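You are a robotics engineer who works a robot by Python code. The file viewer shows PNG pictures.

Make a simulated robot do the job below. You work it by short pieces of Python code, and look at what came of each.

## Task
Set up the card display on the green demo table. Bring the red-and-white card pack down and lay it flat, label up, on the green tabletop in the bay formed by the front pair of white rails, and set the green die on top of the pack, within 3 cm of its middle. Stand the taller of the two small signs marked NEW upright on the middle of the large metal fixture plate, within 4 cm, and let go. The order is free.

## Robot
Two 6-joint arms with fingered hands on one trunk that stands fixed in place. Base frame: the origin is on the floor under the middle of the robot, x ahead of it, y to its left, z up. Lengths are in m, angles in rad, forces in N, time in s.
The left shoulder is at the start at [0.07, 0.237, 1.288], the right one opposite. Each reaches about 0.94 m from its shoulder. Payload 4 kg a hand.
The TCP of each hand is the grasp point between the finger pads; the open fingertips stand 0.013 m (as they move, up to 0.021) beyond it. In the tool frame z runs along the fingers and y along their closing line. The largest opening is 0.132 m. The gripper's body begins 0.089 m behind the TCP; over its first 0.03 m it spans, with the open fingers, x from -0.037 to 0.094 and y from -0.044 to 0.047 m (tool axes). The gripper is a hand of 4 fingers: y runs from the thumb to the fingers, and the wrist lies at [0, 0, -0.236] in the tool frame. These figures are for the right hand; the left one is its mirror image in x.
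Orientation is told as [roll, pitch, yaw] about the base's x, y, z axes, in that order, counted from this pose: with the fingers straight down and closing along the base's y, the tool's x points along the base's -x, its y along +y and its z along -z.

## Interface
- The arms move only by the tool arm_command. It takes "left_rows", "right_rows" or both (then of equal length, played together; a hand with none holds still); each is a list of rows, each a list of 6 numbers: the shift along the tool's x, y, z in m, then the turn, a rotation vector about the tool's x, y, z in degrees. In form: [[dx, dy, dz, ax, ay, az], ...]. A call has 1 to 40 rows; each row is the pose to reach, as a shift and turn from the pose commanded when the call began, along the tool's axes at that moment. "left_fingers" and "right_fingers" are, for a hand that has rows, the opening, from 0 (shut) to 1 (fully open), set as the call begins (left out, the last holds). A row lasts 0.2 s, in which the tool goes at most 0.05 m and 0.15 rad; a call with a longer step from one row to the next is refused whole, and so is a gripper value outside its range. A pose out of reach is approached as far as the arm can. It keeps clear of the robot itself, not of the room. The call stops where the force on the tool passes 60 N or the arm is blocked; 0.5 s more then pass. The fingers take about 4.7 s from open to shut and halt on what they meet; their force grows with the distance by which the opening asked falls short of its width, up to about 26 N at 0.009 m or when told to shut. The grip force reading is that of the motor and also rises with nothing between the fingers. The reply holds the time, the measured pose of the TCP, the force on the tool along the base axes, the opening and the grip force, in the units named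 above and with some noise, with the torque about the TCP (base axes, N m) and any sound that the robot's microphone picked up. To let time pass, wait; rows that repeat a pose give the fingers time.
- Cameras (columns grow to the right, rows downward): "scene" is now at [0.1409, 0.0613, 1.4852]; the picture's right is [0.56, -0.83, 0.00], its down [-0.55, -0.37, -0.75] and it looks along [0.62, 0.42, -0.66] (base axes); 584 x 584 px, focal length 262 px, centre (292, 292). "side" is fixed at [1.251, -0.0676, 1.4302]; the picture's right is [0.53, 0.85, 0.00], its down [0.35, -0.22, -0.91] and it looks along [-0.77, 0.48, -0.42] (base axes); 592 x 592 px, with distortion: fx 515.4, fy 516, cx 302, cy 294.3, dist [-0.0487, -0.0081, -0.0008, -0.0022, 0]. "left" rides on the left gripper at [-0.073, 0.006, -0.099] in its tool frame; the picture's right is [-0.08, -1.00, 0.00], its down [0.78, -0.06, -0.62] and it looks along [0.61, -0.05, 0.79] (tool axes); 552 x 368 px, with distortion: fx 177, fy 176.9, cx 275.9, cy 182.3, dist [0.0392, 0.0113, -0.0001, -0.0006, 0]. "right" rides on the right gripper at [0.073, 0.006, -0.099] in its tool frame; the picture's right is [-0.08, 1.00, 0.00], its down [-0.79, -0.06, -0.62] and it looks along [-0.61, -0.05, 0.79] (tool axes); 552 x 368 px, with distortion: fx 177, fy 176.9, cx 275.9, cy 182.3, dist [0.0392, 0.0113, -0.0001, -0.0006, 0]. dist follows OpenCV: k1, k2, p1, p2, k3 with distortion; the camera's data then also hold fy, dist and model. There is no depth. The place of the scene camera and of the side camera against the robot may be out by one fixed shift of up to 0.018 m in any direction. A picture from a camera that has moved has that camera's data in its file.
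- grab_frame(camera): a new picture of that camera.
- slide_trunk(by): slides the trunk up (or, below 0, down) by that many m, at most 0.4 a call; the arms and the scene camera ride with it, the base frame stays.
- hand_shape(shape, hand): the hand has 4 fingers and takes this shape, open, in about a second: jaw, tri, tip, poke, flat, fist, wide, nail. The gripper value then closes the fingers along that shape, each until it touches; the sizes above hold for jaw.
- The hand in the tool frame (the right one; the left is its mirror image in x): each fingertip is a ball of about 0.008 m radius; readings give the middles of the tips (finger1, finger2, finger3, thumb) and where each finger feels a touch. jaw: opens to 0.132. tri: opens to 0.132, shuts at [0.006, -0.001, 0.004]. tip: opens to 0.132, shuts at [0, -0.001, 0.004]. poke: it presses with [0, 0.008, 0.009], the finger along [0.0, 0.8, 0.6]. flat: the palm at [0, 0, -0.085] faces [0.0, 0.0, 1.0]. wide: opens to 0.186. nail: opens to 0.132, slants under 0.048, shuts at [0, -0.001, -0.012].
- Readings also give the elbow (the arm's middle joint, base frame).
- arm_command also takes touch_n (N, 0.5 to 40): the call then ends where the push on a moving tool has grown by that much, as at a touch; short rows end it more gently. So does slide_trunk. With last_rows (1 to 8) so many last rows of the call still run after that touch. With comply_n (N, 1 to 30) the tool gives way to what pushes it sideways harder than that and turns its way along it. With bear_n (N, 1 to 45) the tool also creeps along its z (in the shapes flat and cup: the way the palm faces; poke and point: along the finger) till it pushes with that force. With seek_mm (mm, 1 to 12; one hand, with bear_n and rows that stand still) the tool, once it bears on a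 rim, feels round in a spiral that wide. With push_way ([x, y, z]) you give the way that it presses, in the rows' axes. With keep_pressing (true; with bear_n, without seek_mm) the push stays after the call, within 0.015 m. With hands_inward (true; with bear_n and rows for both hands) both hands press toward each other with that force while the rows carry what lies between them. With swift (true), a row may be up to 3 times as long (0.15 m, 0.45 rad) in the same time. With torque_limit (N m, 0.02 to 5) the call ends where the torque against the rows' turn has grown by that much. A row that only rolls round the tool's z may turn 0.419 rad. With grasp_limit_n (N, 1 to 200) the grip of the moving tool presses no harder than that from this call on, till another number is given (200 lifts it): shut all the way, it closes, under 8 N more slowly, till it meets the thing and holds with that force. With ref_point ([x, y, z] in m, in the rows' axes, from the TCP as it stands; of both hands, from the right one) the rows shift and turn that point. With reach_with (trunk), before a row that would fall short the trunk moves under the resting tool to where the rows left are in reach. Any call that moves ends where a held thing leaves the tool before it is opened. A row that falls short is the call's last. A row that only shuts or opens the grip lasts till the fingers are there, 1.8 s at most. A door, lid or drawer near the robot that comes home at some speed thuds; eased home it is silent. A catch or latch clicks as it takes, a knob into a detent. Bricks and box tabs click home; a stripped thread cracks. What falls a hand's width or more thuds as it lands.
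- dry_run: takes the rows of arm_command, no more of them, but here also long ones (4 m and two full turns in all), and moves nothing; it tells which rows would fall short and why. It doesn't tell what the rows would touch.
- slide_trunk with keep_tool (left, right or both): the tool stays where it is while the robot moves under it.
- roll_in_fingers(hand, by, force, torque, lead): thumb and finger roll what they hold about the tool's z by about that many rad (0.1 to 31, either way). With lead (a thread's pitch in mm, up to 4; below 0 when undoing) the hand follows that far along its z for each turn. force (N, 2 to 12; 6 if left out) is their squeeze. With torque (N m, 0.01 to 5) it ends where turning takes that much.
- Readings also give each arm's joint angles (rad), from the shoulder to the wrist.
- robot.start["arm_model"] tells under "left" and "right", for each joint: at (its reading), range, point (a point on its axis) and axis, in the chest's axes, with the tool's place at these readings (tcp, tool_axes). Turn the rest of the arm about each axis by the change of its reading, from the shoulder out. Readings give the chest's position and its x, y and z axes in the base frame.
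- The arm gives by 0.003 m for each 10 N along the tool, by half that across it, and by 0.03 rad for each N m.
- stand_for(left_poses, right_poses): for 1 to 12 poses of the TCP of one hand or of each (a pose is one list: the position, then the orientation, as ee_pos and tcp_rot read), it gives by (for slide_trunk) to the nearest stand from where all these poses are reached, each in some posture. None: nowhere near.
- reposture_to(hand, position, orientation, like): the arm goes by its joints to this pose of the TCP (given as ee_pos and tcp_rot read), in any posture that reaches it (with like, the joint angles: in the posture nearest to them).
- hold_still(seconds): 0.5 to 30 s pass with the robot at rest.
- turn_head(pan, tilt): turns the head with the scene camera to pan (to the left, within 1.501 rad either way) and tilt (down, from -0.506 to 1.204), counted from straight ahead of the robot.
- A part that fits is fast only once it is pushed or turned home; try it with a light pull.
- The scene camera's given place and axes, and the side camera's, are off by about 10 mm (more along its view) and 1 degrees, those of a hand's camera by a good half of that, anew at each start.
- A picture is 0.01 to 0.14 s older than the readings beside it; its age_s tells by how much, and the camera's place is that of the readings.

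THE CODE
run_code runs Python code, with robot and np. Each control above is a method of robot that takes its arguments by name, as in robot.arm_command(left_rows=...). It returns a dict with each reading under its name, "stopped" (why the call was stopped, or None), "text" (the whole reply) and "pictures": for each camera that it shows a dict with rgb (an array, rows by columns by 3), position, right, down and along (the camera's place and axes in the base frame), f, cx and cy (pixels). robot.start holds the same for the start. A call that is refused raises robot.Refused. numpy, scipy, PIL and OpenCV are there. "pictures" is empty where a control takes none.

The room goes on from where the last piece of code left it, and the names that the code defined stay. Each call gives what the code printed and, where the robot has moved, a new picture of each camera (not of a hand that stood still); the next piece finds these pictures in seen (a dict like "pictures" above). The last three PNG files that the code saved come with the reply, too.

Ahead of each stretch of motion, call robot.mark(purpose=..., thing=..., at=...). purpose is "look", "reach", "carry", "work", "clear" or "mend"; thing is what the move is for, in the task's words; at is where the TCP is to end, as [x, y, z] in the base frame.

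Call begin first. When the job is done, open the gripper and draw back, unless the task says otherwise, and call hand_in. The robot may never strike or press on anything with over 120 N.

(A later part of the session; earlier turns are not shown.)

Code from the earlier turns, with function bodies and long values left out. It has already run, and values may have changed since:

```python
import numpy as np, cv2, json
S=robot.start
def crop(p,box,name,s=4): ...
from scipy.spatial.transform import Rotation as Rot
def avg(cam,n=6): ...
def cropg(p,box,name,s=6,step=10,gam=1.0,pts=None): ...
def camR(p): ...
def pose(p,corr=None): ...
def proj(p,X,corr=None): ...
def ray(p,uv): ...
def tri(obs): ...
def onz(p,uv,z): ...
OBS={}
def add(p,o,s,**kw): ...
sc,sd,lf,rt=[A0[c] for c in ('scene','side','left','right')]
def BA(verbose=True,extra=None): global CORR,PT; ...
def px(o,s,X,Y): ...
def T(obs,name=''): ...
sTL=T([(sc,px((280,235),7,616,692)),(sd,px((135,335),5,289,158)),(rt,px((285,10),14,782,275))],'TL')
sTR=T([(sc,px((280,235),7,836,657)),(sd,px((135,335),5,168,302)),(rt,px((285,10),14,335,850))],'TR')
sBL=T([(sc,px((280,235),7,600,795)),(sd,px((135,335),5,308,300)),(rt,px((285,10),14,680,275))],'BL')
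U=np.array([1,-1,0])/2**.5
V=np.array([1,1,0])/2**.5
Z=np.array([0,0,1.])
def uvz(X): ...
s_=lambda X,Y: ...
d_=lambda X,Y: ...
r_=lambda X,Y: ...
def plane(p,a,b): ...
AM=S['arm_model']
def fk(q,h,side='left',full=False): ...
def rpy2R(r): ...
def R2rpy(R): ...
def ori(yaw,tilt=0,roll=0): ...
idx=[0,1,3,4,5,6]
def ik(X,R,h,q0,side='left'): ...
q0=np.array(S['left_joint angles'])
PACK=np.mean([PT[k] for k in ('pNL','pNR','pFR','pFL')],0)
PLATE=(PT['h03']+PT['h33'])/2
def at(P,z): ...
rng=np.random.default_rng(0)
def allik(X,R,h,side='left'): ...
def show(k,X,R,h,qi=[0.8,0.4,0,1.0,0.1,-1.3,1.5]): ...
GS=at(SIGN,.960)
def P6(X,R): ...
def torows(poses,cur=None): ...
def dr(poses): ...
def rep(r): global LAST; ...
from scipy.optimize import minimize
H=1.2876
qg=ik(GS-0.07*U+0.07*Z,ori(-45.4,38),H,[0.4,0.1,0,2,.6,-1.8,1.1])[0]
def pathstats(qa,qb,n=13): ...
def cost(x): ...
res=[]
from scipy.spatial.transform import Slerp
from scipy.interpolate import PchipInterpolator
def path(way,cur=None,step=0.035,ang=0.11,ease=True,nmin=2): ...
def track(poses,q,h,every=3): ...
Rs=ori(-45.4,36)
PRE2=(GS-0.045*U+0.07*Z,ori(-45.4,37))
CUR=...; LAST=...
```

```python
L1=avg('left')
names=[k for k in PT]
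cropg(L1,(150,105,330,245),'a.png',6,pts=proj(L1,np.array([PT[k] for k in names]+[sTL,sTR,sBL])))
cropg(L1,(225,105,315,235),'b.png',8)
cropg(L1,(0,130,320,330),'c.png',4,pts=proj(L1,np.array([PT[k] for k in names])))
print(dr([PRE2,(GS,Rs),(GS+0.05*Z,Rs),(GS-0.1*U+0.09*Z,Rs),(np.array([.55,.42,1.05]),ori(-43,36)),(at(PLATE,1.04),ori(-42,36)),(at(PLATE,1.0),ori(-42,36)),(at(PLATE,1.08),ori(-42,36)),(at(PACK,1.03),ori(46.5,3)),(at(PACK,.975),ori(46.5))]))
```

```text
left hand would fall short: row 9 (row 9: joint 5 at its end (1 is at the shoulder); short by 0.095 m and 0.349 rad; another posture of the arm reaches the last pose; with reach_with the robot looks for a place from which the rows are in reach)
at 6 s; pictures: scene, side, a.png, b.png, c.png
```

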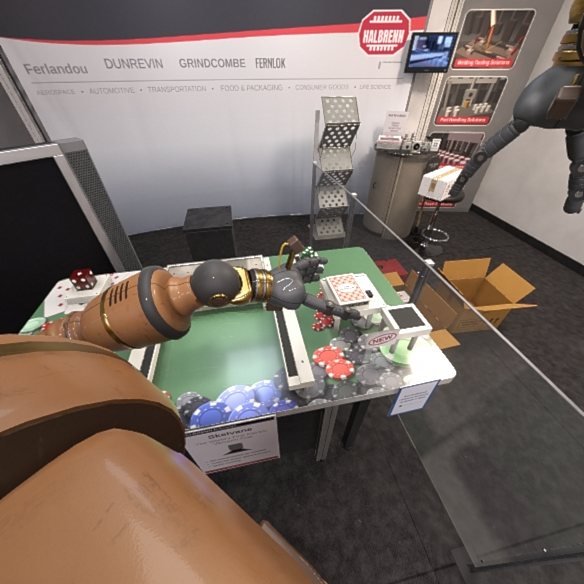

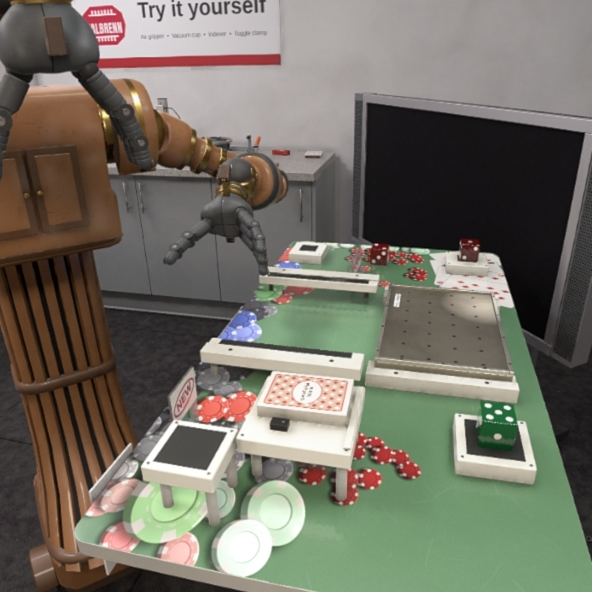

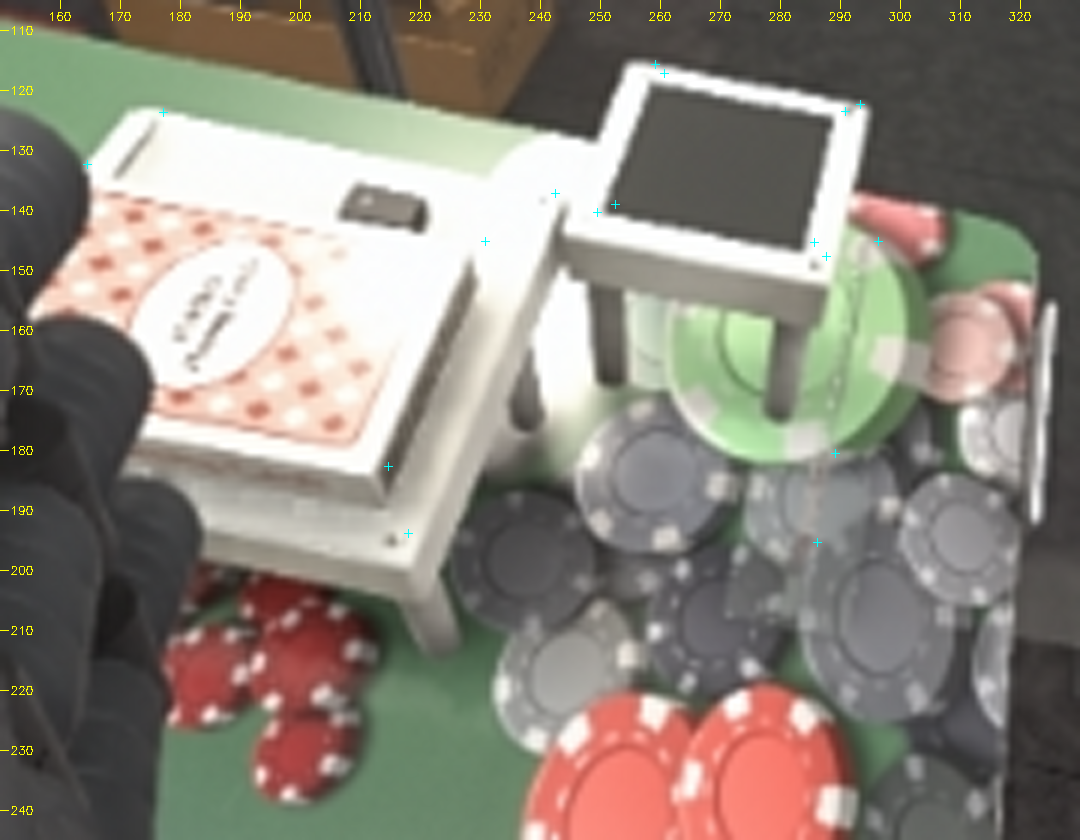

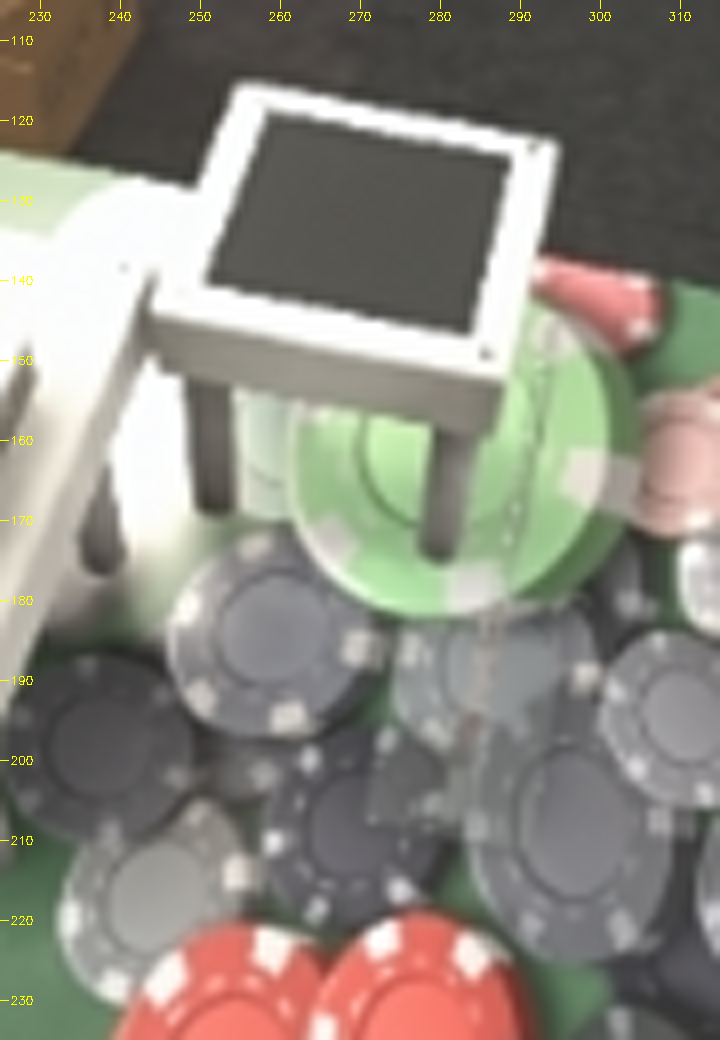

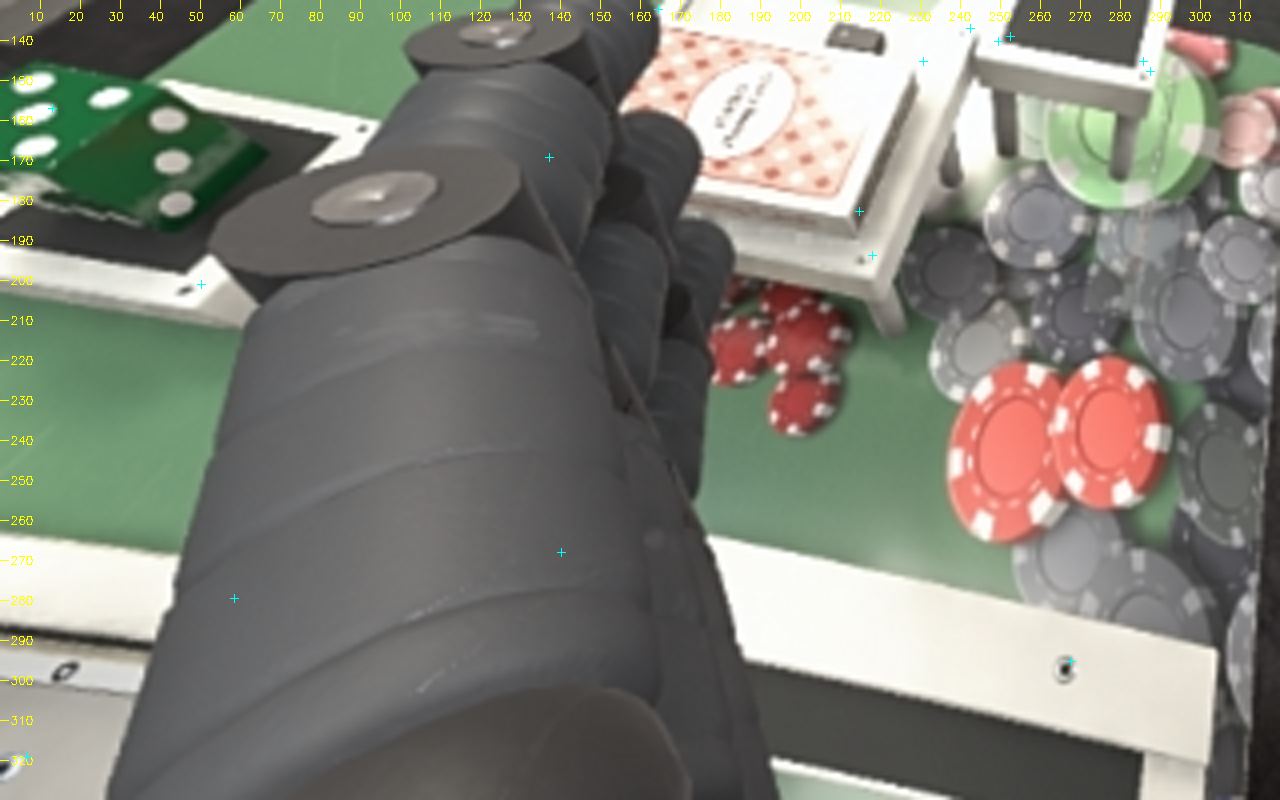

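```python
add(L1,(225,105),8,bFR=(267,111),bNR=(511,157),bNL=(472,333),bFL=(206,283),cNR=(533,146),cNL=(487,353),sNR=(124,267))
add(L1,(150,105),6,sNL=(391,540),pNL=(373,473),pNR=(472,249))
add(L1,(0,130),4,rRn=(1065,669),dNL=(185,290),die=(33,112),h06=(3,768))
OBS['SGTL']=[(sc,px((280,235),7,616,692)),(sd,px((135,335),5,289,158)),(rt,px((285,10),14,782,275)),(L1,px((225,105),8,494,612))]
OBS['SGTR']=[(sc,px((280,235),7,836,657)),(sd,px((135,335),5,168,302)),(rt,px((285,10),14,335,850)),(L1,px((225,105),8,553,328))]
BA()
sTL,sTR=PT['SGTL'],PT['SGTR']; SIGN=(sTL+sTR)/2; print(SIGN,uvz(sTL),uvz(sTR))
GS=at(SIGN,SIGN[2]-0.025)
def go(poses,fingers=None,**kw):
    global CUR
    a=dict(left_rows=torows(poses),**kw)
    if fingers is not None: a['left_fingers']=float(fingers)
    r=robot.arm_command(**a); rep(r)
    if r['stopped']: CUR=[np.array(r['left_ee_pos']),rpy2R(r['left_tcp_rot'])]
    else: CUR=[poses[-1][0].copy(),poses[-1][1].copy()]
    extra=[k for k in r if k not in S and k!='pictures' and not k.startswith('left')]
    for k in extra: print('  *',k,r[k])
    print('   aim',poses[-1][0].round(4),R2rpy(poses[-1][1]).round(3))
    return r
PRE2=(GS-0.045*U+0.07*Z,ori(-45.2,37))
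pp=path([PRE2],step=0.02,ang=0.06)
qe,w=track(pp,np.array(LAST['left_joint angles']),H,0)
if w<1e-3 and np.linalg.norm(SIGN-[.6165,.1125,.985])<0.012: r=go(pp,fingers=0.4)
```

```text
scene [ 1.8  1.9 12.3] [ 0.05 -0.26  0.12]
side [ 3.9 15.3  0.4] [ 0.12 -0.4   0.38]
left [ 2.2 -0.   2.9] [ 0.27  0.29 -0.01]
right [ 4.8 -0.6 -1.9] [-0.16 -0.12 -0.15]
rRf [0.6075 0.3927 0.9201] [0.2, 0.1, 0.1]
rRn [0.472  0.2551 0.9198] [0.3, 0.2, 0.1, 0.3]
bFL [0.728  0.1356 0.9544] [1.1, 0.2, 0.1, 0.3]
bFR [0.7797 0.0847 0.9541] [0.7, 0.0, 0.1, 0.4]
bNR [0.7286 0.0332 0.9539] [0.3, 0.3, 0.2, 0.1]
bNL [0.6773 0.084  0.9551] [0.4, 0.1, 0.1, 0.1]
pFL [0.7402 0.3407 0.9738] [0.3, 0.2]
pFR [0.8058 0.2807 0.9737] [0.2, 0.1]
pNR [0.7172 0.1881 0.9727] [0.7, 0.1, 0.2, 0.0]
pNL [0.6542 0.2477 0.974 ] [0.3, 0.1, 0.1, 0.1]
die [0.888  0.4993 0.9411] [0.1, 0.2, 0.0, 0.1]
sNL [0.6438 0.251  0.9549] [0.3, 0.2, 0.2]
sNR [0.7431 0.1514 0.9545] [0.5, 0.1, 0.2, 0.1]
h30 [0.5366 0.8491 0.9017] [0.1, 0.2]
h33 [0.6416 0.7442 0.9014] [0.1, 0.0]
h36 [0.7484 0.6376 0.9014] [0.1, 0.0, 0.1]
h00 [0.4309 0.7437 0.9014] [0.1, 0.0, 0.1]
h01 [0.4658 0.7086 0.9011] [0.3, 0.1, 0.1]
h03 [0.5371 0.6375 0.9014] [0.2, 0.1]
h06 [0.6432 0.5311 0.9014] [0.3, 0.1, 0.2, 0.1]
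h26 [0.7131 0.6022 0.9014] [0.2, 0.1, 0.1]
h16 [0.6782 0.567  0.9015] [0.2, 0.0, 0.1]
h20 [0.5008 0.8143 0.9015] [0.1, 0.1]
qRf [0.7814 0.6109 0.8904] [0.1, 0.0, 0.1]
qRn [0.6675 0.4962 0.8903] [0.1, 0.1, 0.0]
qLn [0.397  0.7693 0.8904] [0.1, 0.0]
rLf [0.3131 0.675  0.9201] [0.2, 0.0, 0.2]
chip [0.2864 0.79   0.8604] [0.2, 0.2, 0.1]
cNL [0.6701 0.0841 0.9544] [0.1, 0.2, 0.1]
cFL [0.7279 0.1429 0.9543] [0.0, 0.0]
cFR [0.7863 0.0847 0.9543] [0.0, 0.1]
cNR [0.7286 0.0263 0.9545] [0.2, 0.1, 0.3]
sFR [0.843  0.2529 0.9549] [0.1, 0.2]
dNL [0.8199 0.4995 0.8902] [0.2, 0.1, 0.1]
dFL [0.8881 0.567  0.8916] [0.0, 0.0]
rLn [0.1786 0.5406 0.9195] [0.2, 0.1]
SGTL [0.59   0.1427 0.9834] [0.7, 0.2, 0.5, 0.3]
SGTR [0.6466 0.0855 0.9856] [0.5, 0.5, 0.3, 0.2]
[0.61833204 0.11406419 0.98451781] [0.3163 0.5181 0.9834] [0.3968 0.5177 0.9856]
n 13 err 0.0 jump 0.17 margin 0.09
stopped None | t 9.5
   left_ee_pos [0.5855, 0.1461, 1.0301]
   left_tcp_rot [-0.003, -0.649, -0.785]
   left_contact_force [0.5, 0.6, -0.4]
   left_wrist_torque [0.0, -0.01, 0.0]
   left_gripper_width 0.0528
   left_grasp_force 0.1
   left_shape jaw
   left_fingertips [[-0.0233, 0.0338, 0.0052], [-0.0008, 0.0343, 0.0044], [0.0229, 0.0337, 0.0049], [-0.0004, -0.0361, 0.0033]]
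   left_joint angles [0.419, 0.049, 0.0, 2.039, 0.527, -1.916, 1.098]
   left_elbow [0.2428, 0.2557, 0.9749]
   left joints allow a turn about the tool's z of [4.014, -1.92]
   chest position [0.0005, 0.0009, 1.2878]
   aim [0.5865 0.1459 1.0295] [-0.    -0.646 -0.789]
at 9 s; pictures: scene, left, side
```

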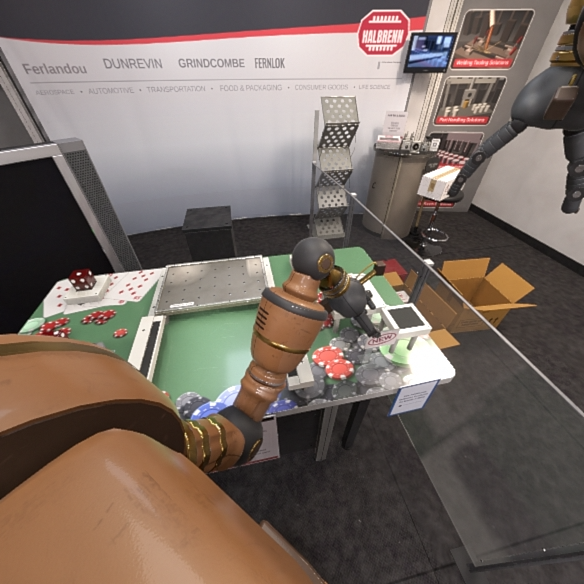

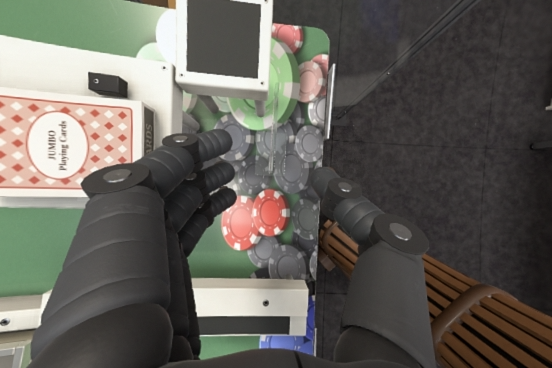

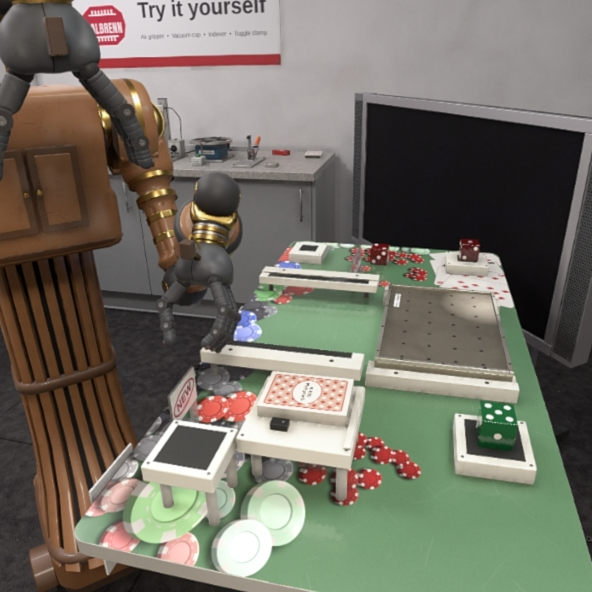

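```python
L2=avg('left'); R2=LAST
def tips(r):
    return np.array(r['left_ee_pos'])+np.array(r['left_fingertips'])@rpy2R(r['left_tcp_rot']).T
names=list(PT)
cropg(L2,(190,70,350,225),'a.png',7,gam=0.7,pts=proj(L2,np.vstack([tips(R2),[sTL,sTR]])))
cropg(L2,(0,0,300,215),'b.png',4,pts=proj(L2,np.array([PT[k] for k in names])))
cropg(L2,(0,260,330,368),'c.png',4,pts=proj(L2,np.array([PT[k] for k in names])))
```

```text
at 9 s; pictures: a.png, b.png, c.png
```

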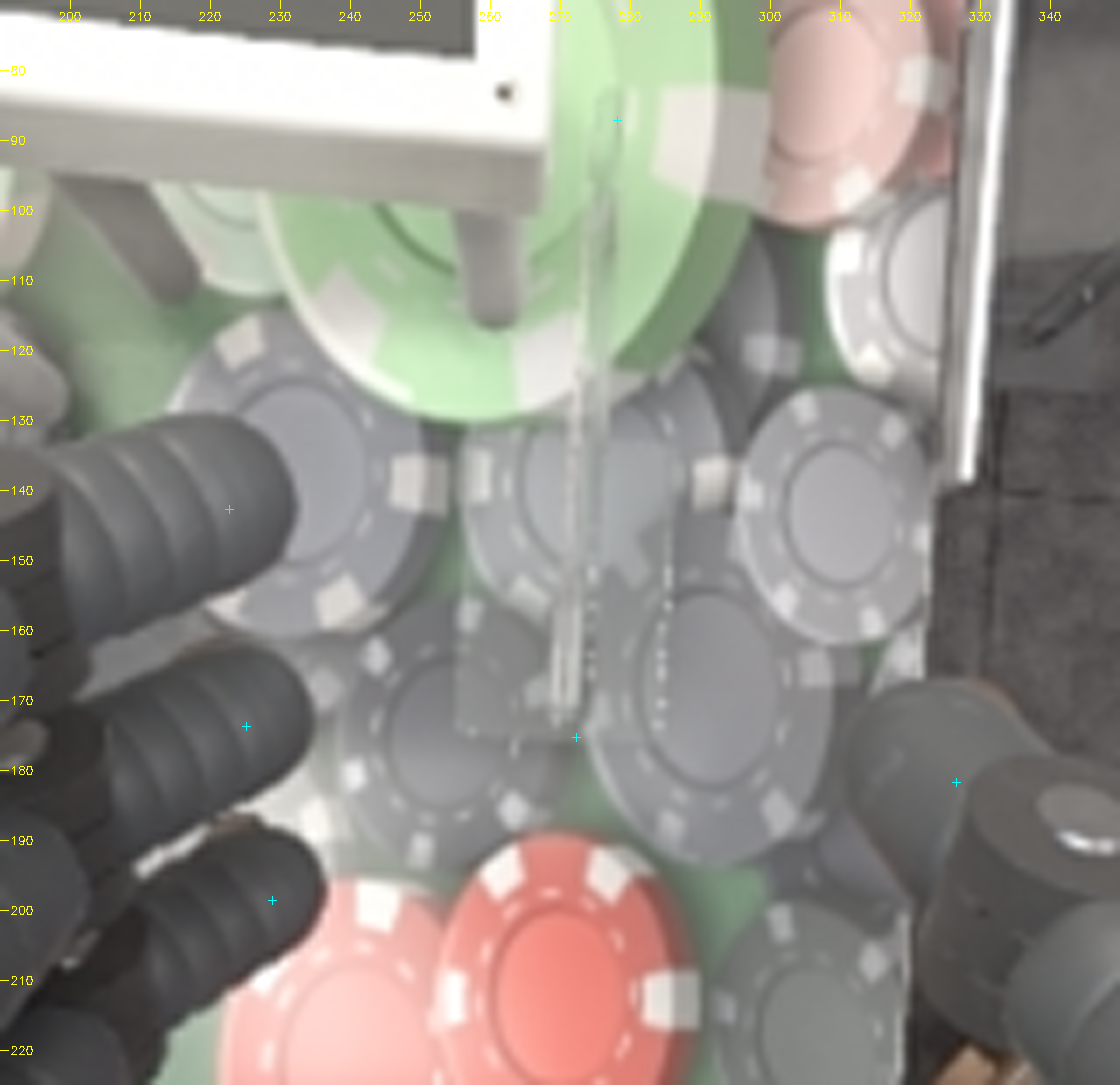

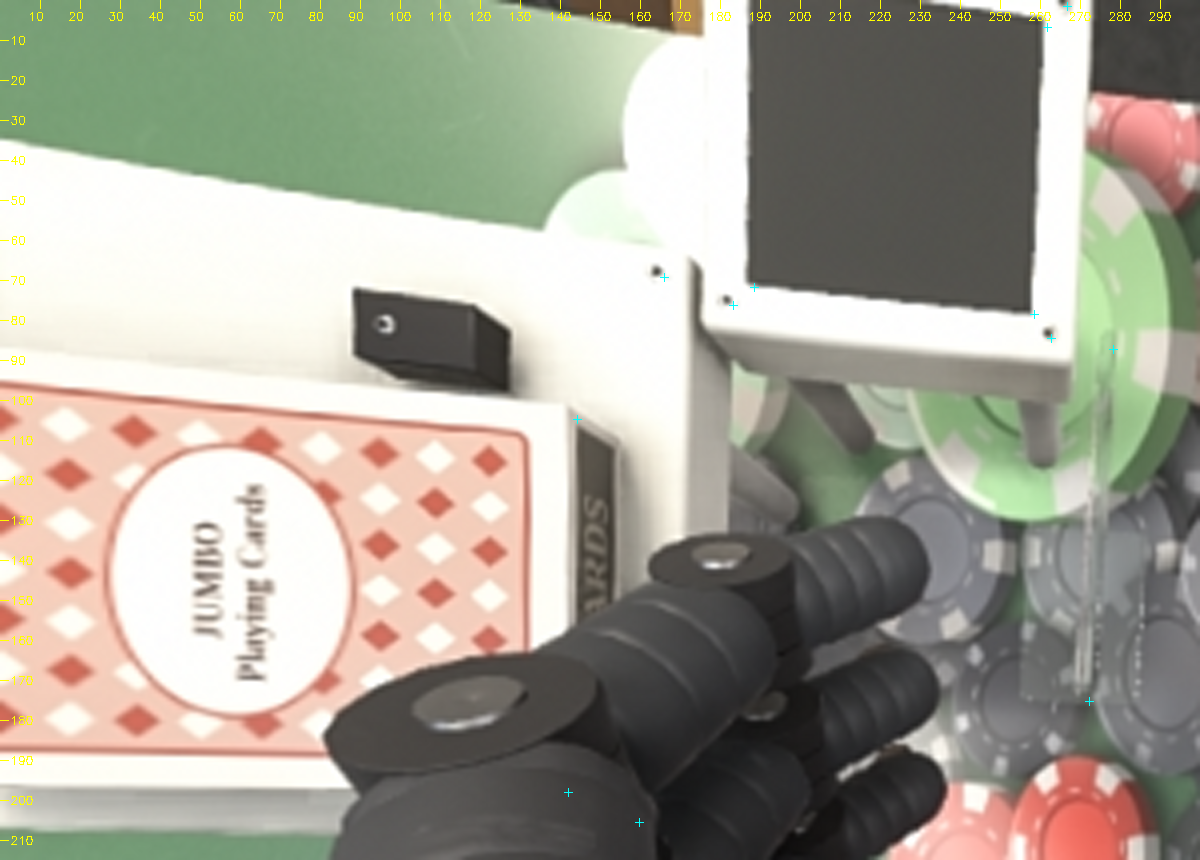

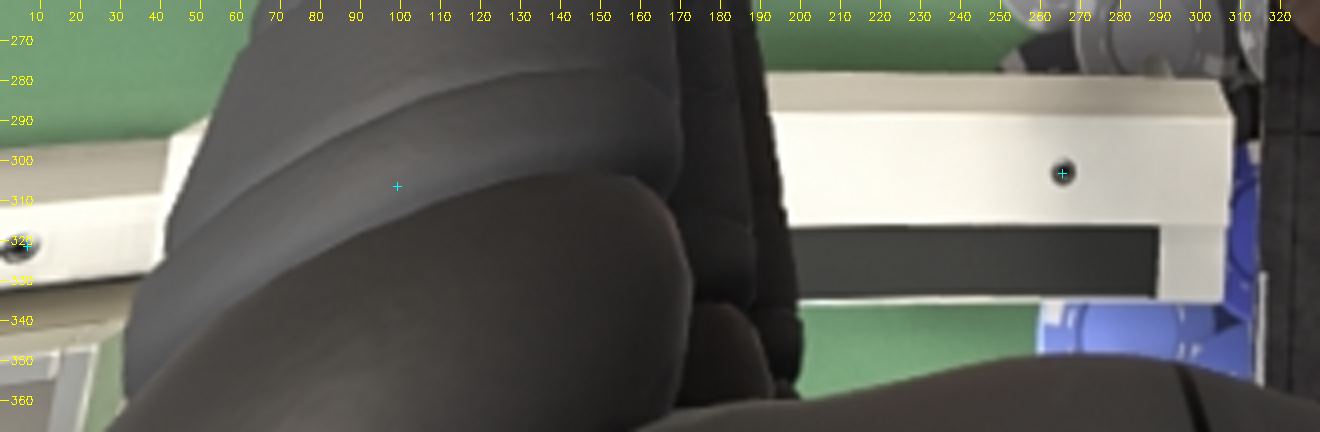

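```python
add(L2,(0,0),4,sNR=(656,271),cFL=(726,300),cNL=(1048,332),bFL=(747,284),bNL=(1031,313),bNR=(1043,14),pNR=(569,404))
add(L2,(0,260),4,rRn=(1063,172),qRn=(17,246))
add(L2,(190,70),7,SGTL=(564,727),SGTR=(610,90))
BA(False)
sTL,sTR=PT['SGTL'],PT['SGTR']; SIGN=(sTL+sTR)/2; print(SIGN,uvz(sTL),uvz(sTR))
for q in [(457,735),(664,742),(676,440)]: print('foot',uvz(onz(L2,px((190,70),7,*q),0.864)))
Rs=ori(-45.0,36)
GS=at(SIGN,SIGN[2]-0.023)-0.003*U+0.0005*V
pp=path([(GS,Rs)],step=0.016)
r=go(pp,fingers=0.2)
if not r['stopped']:
    r=go([(GS,Rs)],fingers=0.0,grasp_limit_n=14)
    print(r['text'])
```

```text
scene [ 3.   4.5 12.2] [ 0.13 -0.12  0.13]
side [ 0.5 15.  -0.5] [ 0.03 -0.37  0.4 ]
left [ 5.9 -0.1  4.8] [0.41 0.2  0.13]
right [ 1.8 -1.8 -1.7] [-0.24 -0.17 -0.08]
[0.6182636  0.11073605 0.98456813] [0.3182 0.5159 0.9831] [0.3995 0.5151 0.9861]
foot [0.3194 0.538  0.864 ]
foot [0.3207 0.4906 0.864 ]
foot [0.3899 0.4921 0.864 ]
stopped None | t 11.8
   left_ee_pos [0.6169, 0.1132, 0.9613]
   left_tcp_rot [-0.001, -0.632, -0.788]
   left_contact_force [0.5, 0.2, -0.5]
   left_wrist_torque [0.0, 0.01, -0.02]
   left_gripper_width 0.0257
   left_grasp_force 0.0
   left_shape jaw
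   left_fingertips [[-0.0229, 0.0205, 0.0044], [0.0, 0.0215, 0.0047], [0.0233, 0.0209, 0.0054], [-0.0001, -0.0218, 0.0041]]
   left_joint angles [0.374, -0.087, 0.0, 1.862, 0.353, -1.752, 0.944]
   left_elbow [0.2307, 0.2042, 0.969]
   left joints allow a turn about the tool's z of [3.84, -1.92]
   chest position [0.0, 0.0005, 1.2878]
   aim [0.6165 0.1132 0.9616] [ 0.    -0.628 -0.785]
stopped None | t 13.3
   left_ee_pos [0.6159, 0.1131, 0.9617]
   left_tcp_rot [0.001, -0.631, -0.788]
   left_contact_force [0.5, 0.5, 0.3]
   left_mean force [0.11, 0.16, 0.02]
   left_wrist_torque [0.04, 0.0, 0.04]
   left_gripper_width 0.0
   left_grasp_force 14.0
   left_shape jaw
   left_fingertips [[-0.0233, 0.0064, 0.0054], [0.0001, 0.0072, 0.005], [0.0225, 0.008, 0.0059], [-0.0001, -0.0091, 0.002]]
   left_touch [[-0.0227, 0.001, 0.0048], [0.0003, 0.0009, 0.0056], [0.023, 0.0002, 0.005], [-0.0004, -0.0026, 0.0043]]
   left_joint angles [0.372, -0.087, 0.0, 1.866, 0.353, -1.754, 0.946]
   left_elbow [0.2307, 0.2042, 0.969]
   left joints allow a turn about the tool's z of [3.84, -1.92]
   chest position [0.0002, 0.0006, 1.2878]
  * right_mean force [-0.08, 0.08, 0.14]
   aim [0.6165 0.1132 0.9616] [ 0.    -0.628 -0.785]
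clock: 13.3
left_ee_pos: [0.6159, 0.1131, 0.9617]
left_tcp_rot: [0.001, -0.631, -0.788]
left_contact_force: [0.5, 0.5, 0.3]
left_mean force: [0.11, 0.16, 0.02]
left_wrist_torque: [0.04, 0.0, 0.04]
left_gripper_width: 0.0
left_grasp_force: 14.0
left_shape: jaw
left_fingertips: [[-0.0233, 0.0064, 0.0054], [0.0001, 0.0072, 0.005], [0.0225, 0.008, 0.0059], [-0.0001, -0.0091, 0.002]]
left_touch: [[-0.0227, 0.001, 0.0048], [0.0003, 0.0009, 0.0056], [0.023, 0.0002, 0.005], [-0.0004, -0.0026, 0.0043]]
left_joint angles: [0.372, -0.087, 0.0, 1.866, 0.353, -1.754, 0.946]
left_elbow: [0.2307, 0.2042, 0.969]
right_ee_pos: [0.6658, 0.0108, 1.3268]
right_tcp_rot: [0.0, 0.0, 0.002]
right_contact_force: [0.0, -1.0, 0.9]
right_mean force: [-0.08, 0.08, 0.14]
right_wrist_torque: [-0.04, 0.0, 0.03]
right_gripper_width: 0.132
right_grasp_force: 0.0
right_shape: jaw
right_fingertips: [[0.0229, 0.0741, 0.006], [0.0, 0.0746, 0.0048], [-0.0222, 0.0743, 0.0044], [-0.0006, -0.0755, 0.0038]]
right_joint angles: [1.967, -0.361, 0.0, 0.068, 0.15, -2.009, -1.173]
right_elbow: [0.3682, -0.1129, 1.4469]
left joints allow a turn about the tool's z of: [3.84, -1.92]
trunk travel left (down, up): [-0.77, 0.17]
chest position: [0.0002, 0.0006, 1.2878]
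chest axes: [[1.0, 0.0003, -0.0003], [-0.0003, 1.0, 0.0], [0.0003, 0.0, 1.0]]
head pan, tilt: [0.593, 0.717]
at 13 s; pictures: scene, left, side
```

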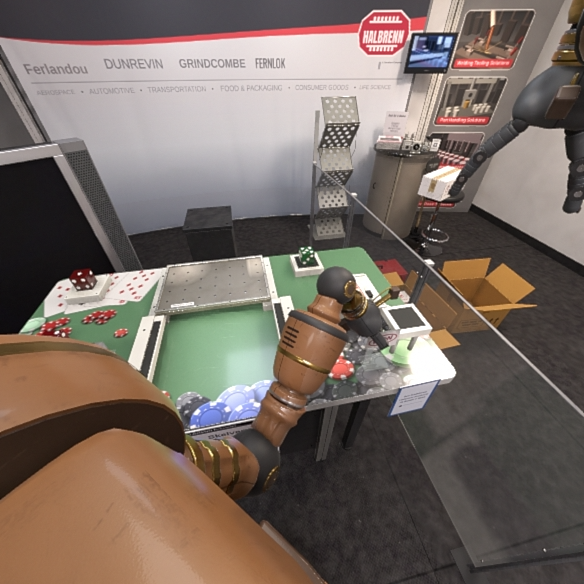

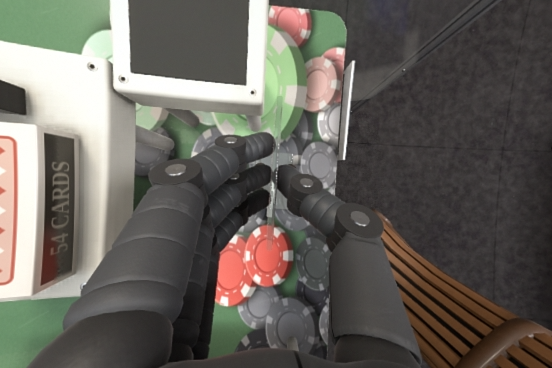

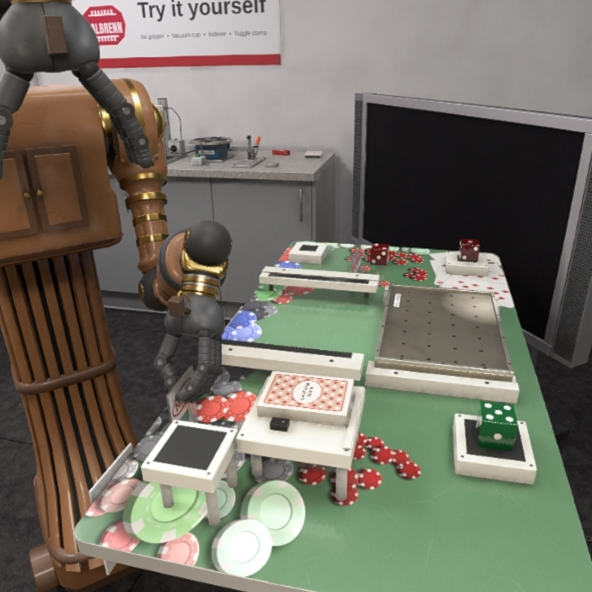

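```python
L3=avg('left'); D3=avg('side')
cropg(L3,(200,60,350,260),'a.png',5,gam=0.7,pts=proj(L3,np.array([sTL,sTR])))
cropg(D3,(140,340,240,440),'b.png',8,gam=0.7,pts=proj(D3,np.array([sTL,sTR])))
PLATE=(PT['h03']+PT['h33'])/2; print(PLATE,uvz(PLATE),PT['chip'])
def W(u,v,z): return u*U+v*V+z*Z
Rp=ori(-42,36)
off=Rp@Rs.T@(GS-at(SIGN,0.86))
GP=PLATE+off; print(GP,uvz(GP))
way=[(GS+0.04*Z-0.008*U,Rs),(W(0.27,0.52,1.05),Rs),(W(0.17,0.62,1.06),ori(-44,36)),(W(0.02,0.81,1.06),ori(-43,36)),(GP+0.045*Z+0.012*U-0.012*V,Rp),(GP+0.015*Z,Rp)]
pp=path(way,step=0.03)
track(pp,np.array(LAST['left_joint angles']),H,2); print(dr(pp))
```

```text
[0.59009001 0.6866664  0.90114879] [-0.0683  0.9028  0.9011] [0.28794712 0.7857761  0.85989663]
[0.58819515 0.68904536 1.00271691] [-0.0713  0.9031  1.0027]
    0 [0.616 0.114 0.973] [ 0.39 -0.09  0.    1.87  0.35 -1.78  0.96] 0.0 el [0.23 0.21 0.97] wr [0.52 0.21 1.16]
    2 [0.603 0.125 1.015] [ 0.44 -0.05  0.    1.96  0.4  -1.89  1.02] 0.0 el [0.25 0.22 0.98] wr [0.5  0.22 1.21]
    4 [0.562 0.164 1.046] [ 0.42  0.13  0.    2.11  0.61 -1.98  1.17] 0.0 el [0.24 0.28 0.98] wr [0.46 0.26 1.24]
    6 [0.559 0.213 1.055] [ 0.41  0.36  0.    2.11  0.84 -1.89  1.27] 0.0 el [0.23 0.36 0.99] wr [0.46 0.31 1.25]
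    8 [0.559 0.274 1.059] [ 0.38  0.64  0.    2.06  1.08 -1.72  1.29] 0.0 el [0.21 0.45 1.03] wr [0.46 0.37 1.25]
    10 [0.559 0.333 1.06 ] [ 0.33  0.88  0.    1.98  1.27 -1.55  1.24] 0.0 el [0.17 0.51 1.08] wr [0.46 0.43 1.25]
    12 [0.564 0.39  1.06 ] [ 0.29  1.04  0.    1.86  1.42 -1.43  1.13] 0.0 el [0.15 0.54 1.12] wr [0.46 0.49 1.25]
    14 [0.574 0.447 1.06 ] [ 0.3   1.1   0.    1.7   1.5  -1.41  0.98] 0.0 el [0.15 0.56 1.14] wr [0.47 0.54 1.25]
    16 [0.583 0.505 1.06 ] [ 0.37  1.1   0.    1.52  1.53 -1.46  0.82] 0.0 el [0.16 0.56 1.15] wr [0.48 0.6  1.25]
    18 [0.587 0.562 1.06 ] [ 0.47  1.09  0.    1.32  1.51 -1.54  0.66] 0.0 el [0.17 0.55 1.15] wr [0.49 0.66 1.25]
    20 [0.588 0.625 1.057] [ 0.63  1.05  0.    1.05  1.41 -1.63  0.47] 0.0 el [0.2  0.55 1.16] wr [0.49 0.72 1.25]
    22 [0.588 0.675 1.046] [ 0.85  0.99  0.    0.73  1.23 -1.68  0.25] 0.0 el [0.24 0.54 1.18] wr [0.48 0.77 1.24]
    24 [0.588 0.689 1.018] [ 0.93  0.96  0.    0.56  1.15 -1.64  0.13] 0.0 el [0.25 0.53 1.19] wr [0.48 0.78 1.21]
n 25 err 0.0 jump 0.16 margin 0.03
every row is in reach
at 13 s; pictures: scene, side, a.png, b.png
```

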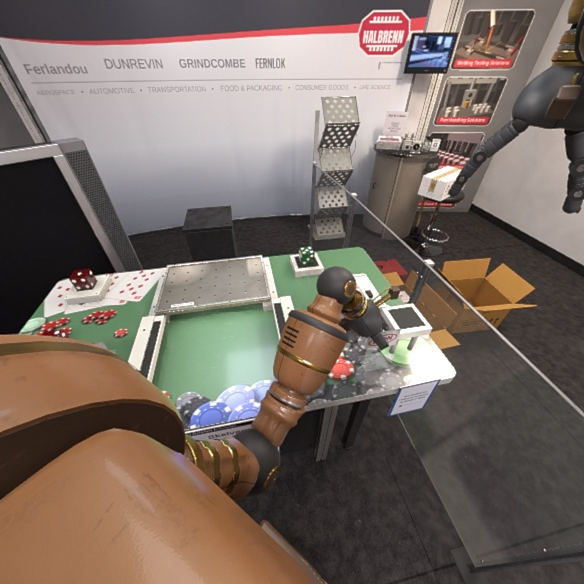

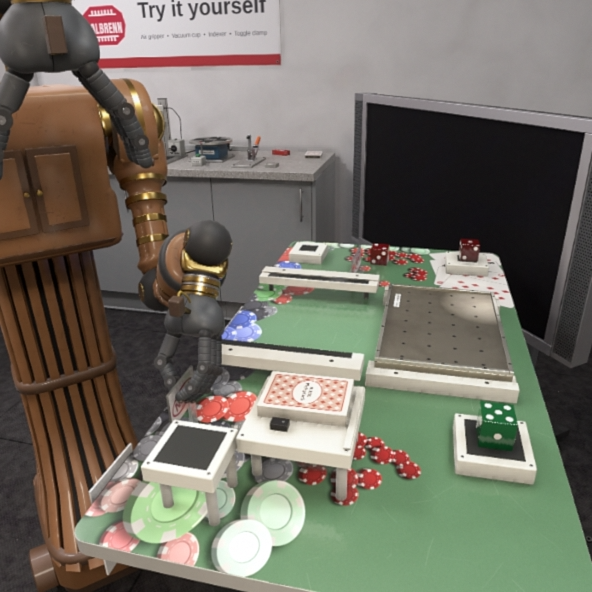

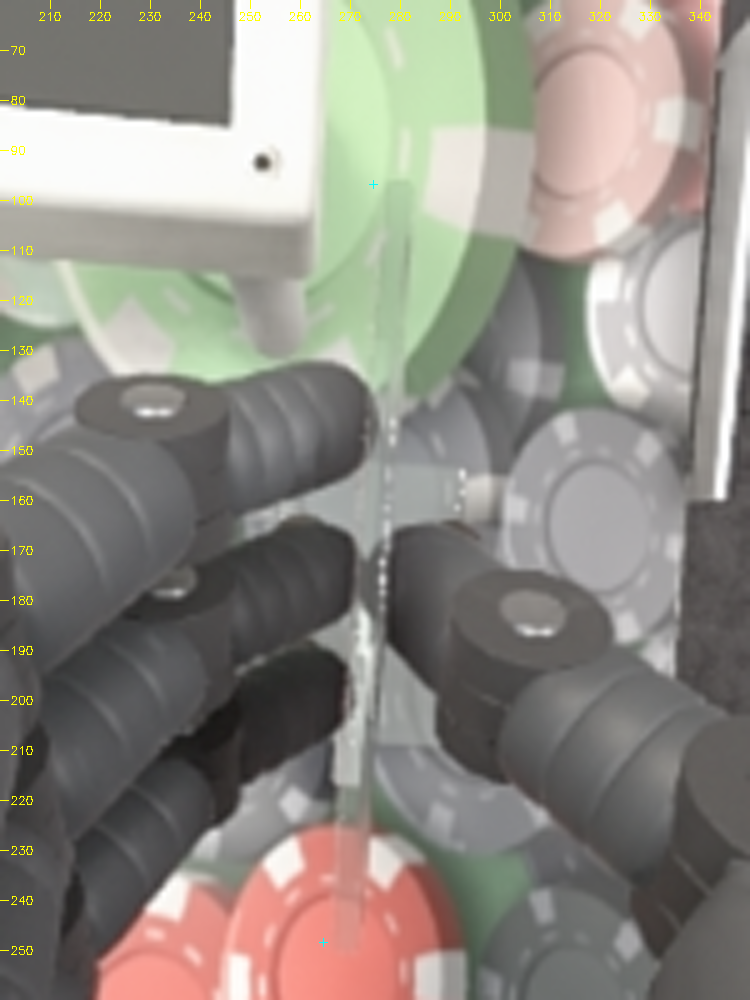

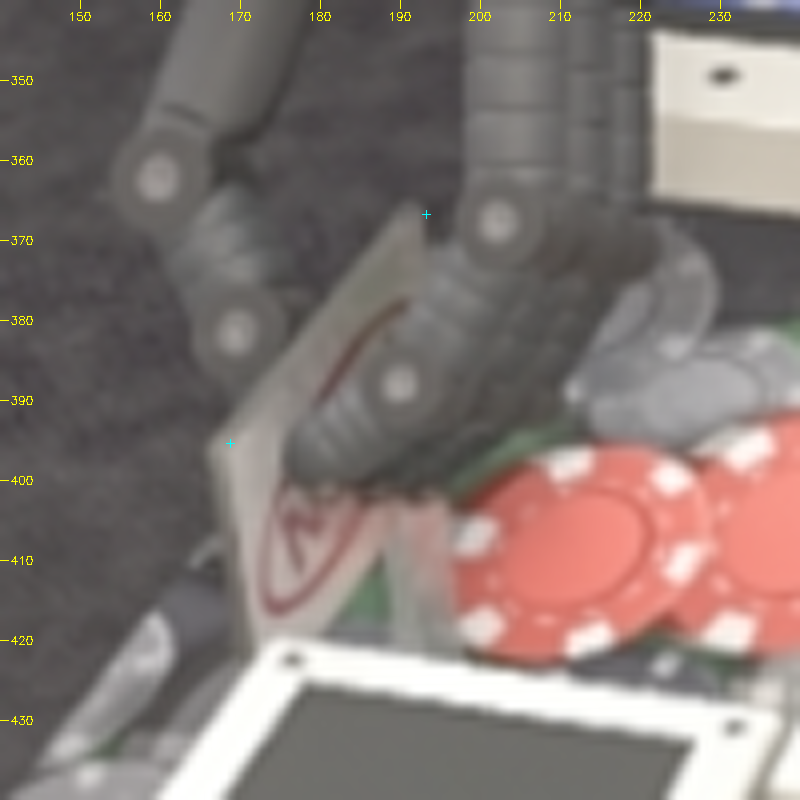

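```python
way[1]=(W(0.27,0.52,1.05),ori(-45,39))
pp=path(way,step=0.03)
robot.mark(purpose='carry',thing='the taller NEW sign',at=[float(v) for v in GP])
r=go(pp)
L4=avg('left'); D4=avg('side'); C4=avg('scene')
cropg(L4,(120,0,430,280),'a.png',4,gam=0.7,pts=proj(L4,np.array([PLATE]+[PT[k] for k in PT if k[0]=='h'])))
cropg(D4,(380,225,500,345),'b.png',8,gam=0.7,pts=proj(D4,np.array([PLATE,PLATE+0.015*Z,PLATE+0.14*Z])))
cropg(C4,(160,205,270,315),'c.png',8,gam=0.8,pts=proj(C4,np.array([PLATE,PLATE+0.015*Z,PLATE+0.14*Z])))
```

```text
stopped None | t 19.5
   left_ee_pos [0.5867, 0.6915, 1.018]
   left_tcp_rot [-0.004, -0.627, -0.73]
   left_contact_force [0.6, -0.4, -0.8]
   left_wrist_torque [0.01, -0.03, -0.01]
   left_gripper_width 0.0
   left_grasp_force 2.8
   left_shape jaw
   left_fingertips [[-0.0224, 0.0043, 0.0054], [-0.0001, 0.0078, 0.0061], [0.0233, 0.0036, 0.0048], [0.0003, -0.0073, 0.0036]]
   left_joint angles [0.927, 0.965, 0.0, 0.56, 1.147, -1.649, 0.129]
   left_elbow [0.2518, 0.5331, 1.191]
   left joints allow a turn about the tool's z of [3.142, -2.793]
   chest position [-0.0006, 0.0008, 1.2882]
  * heard thud
   aim [0.5882 0.689  1.0177] [ 0.    -0.628 -0.733]
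at 20 s; pictures: scene, left, side, a.png, b.png, c.png
```

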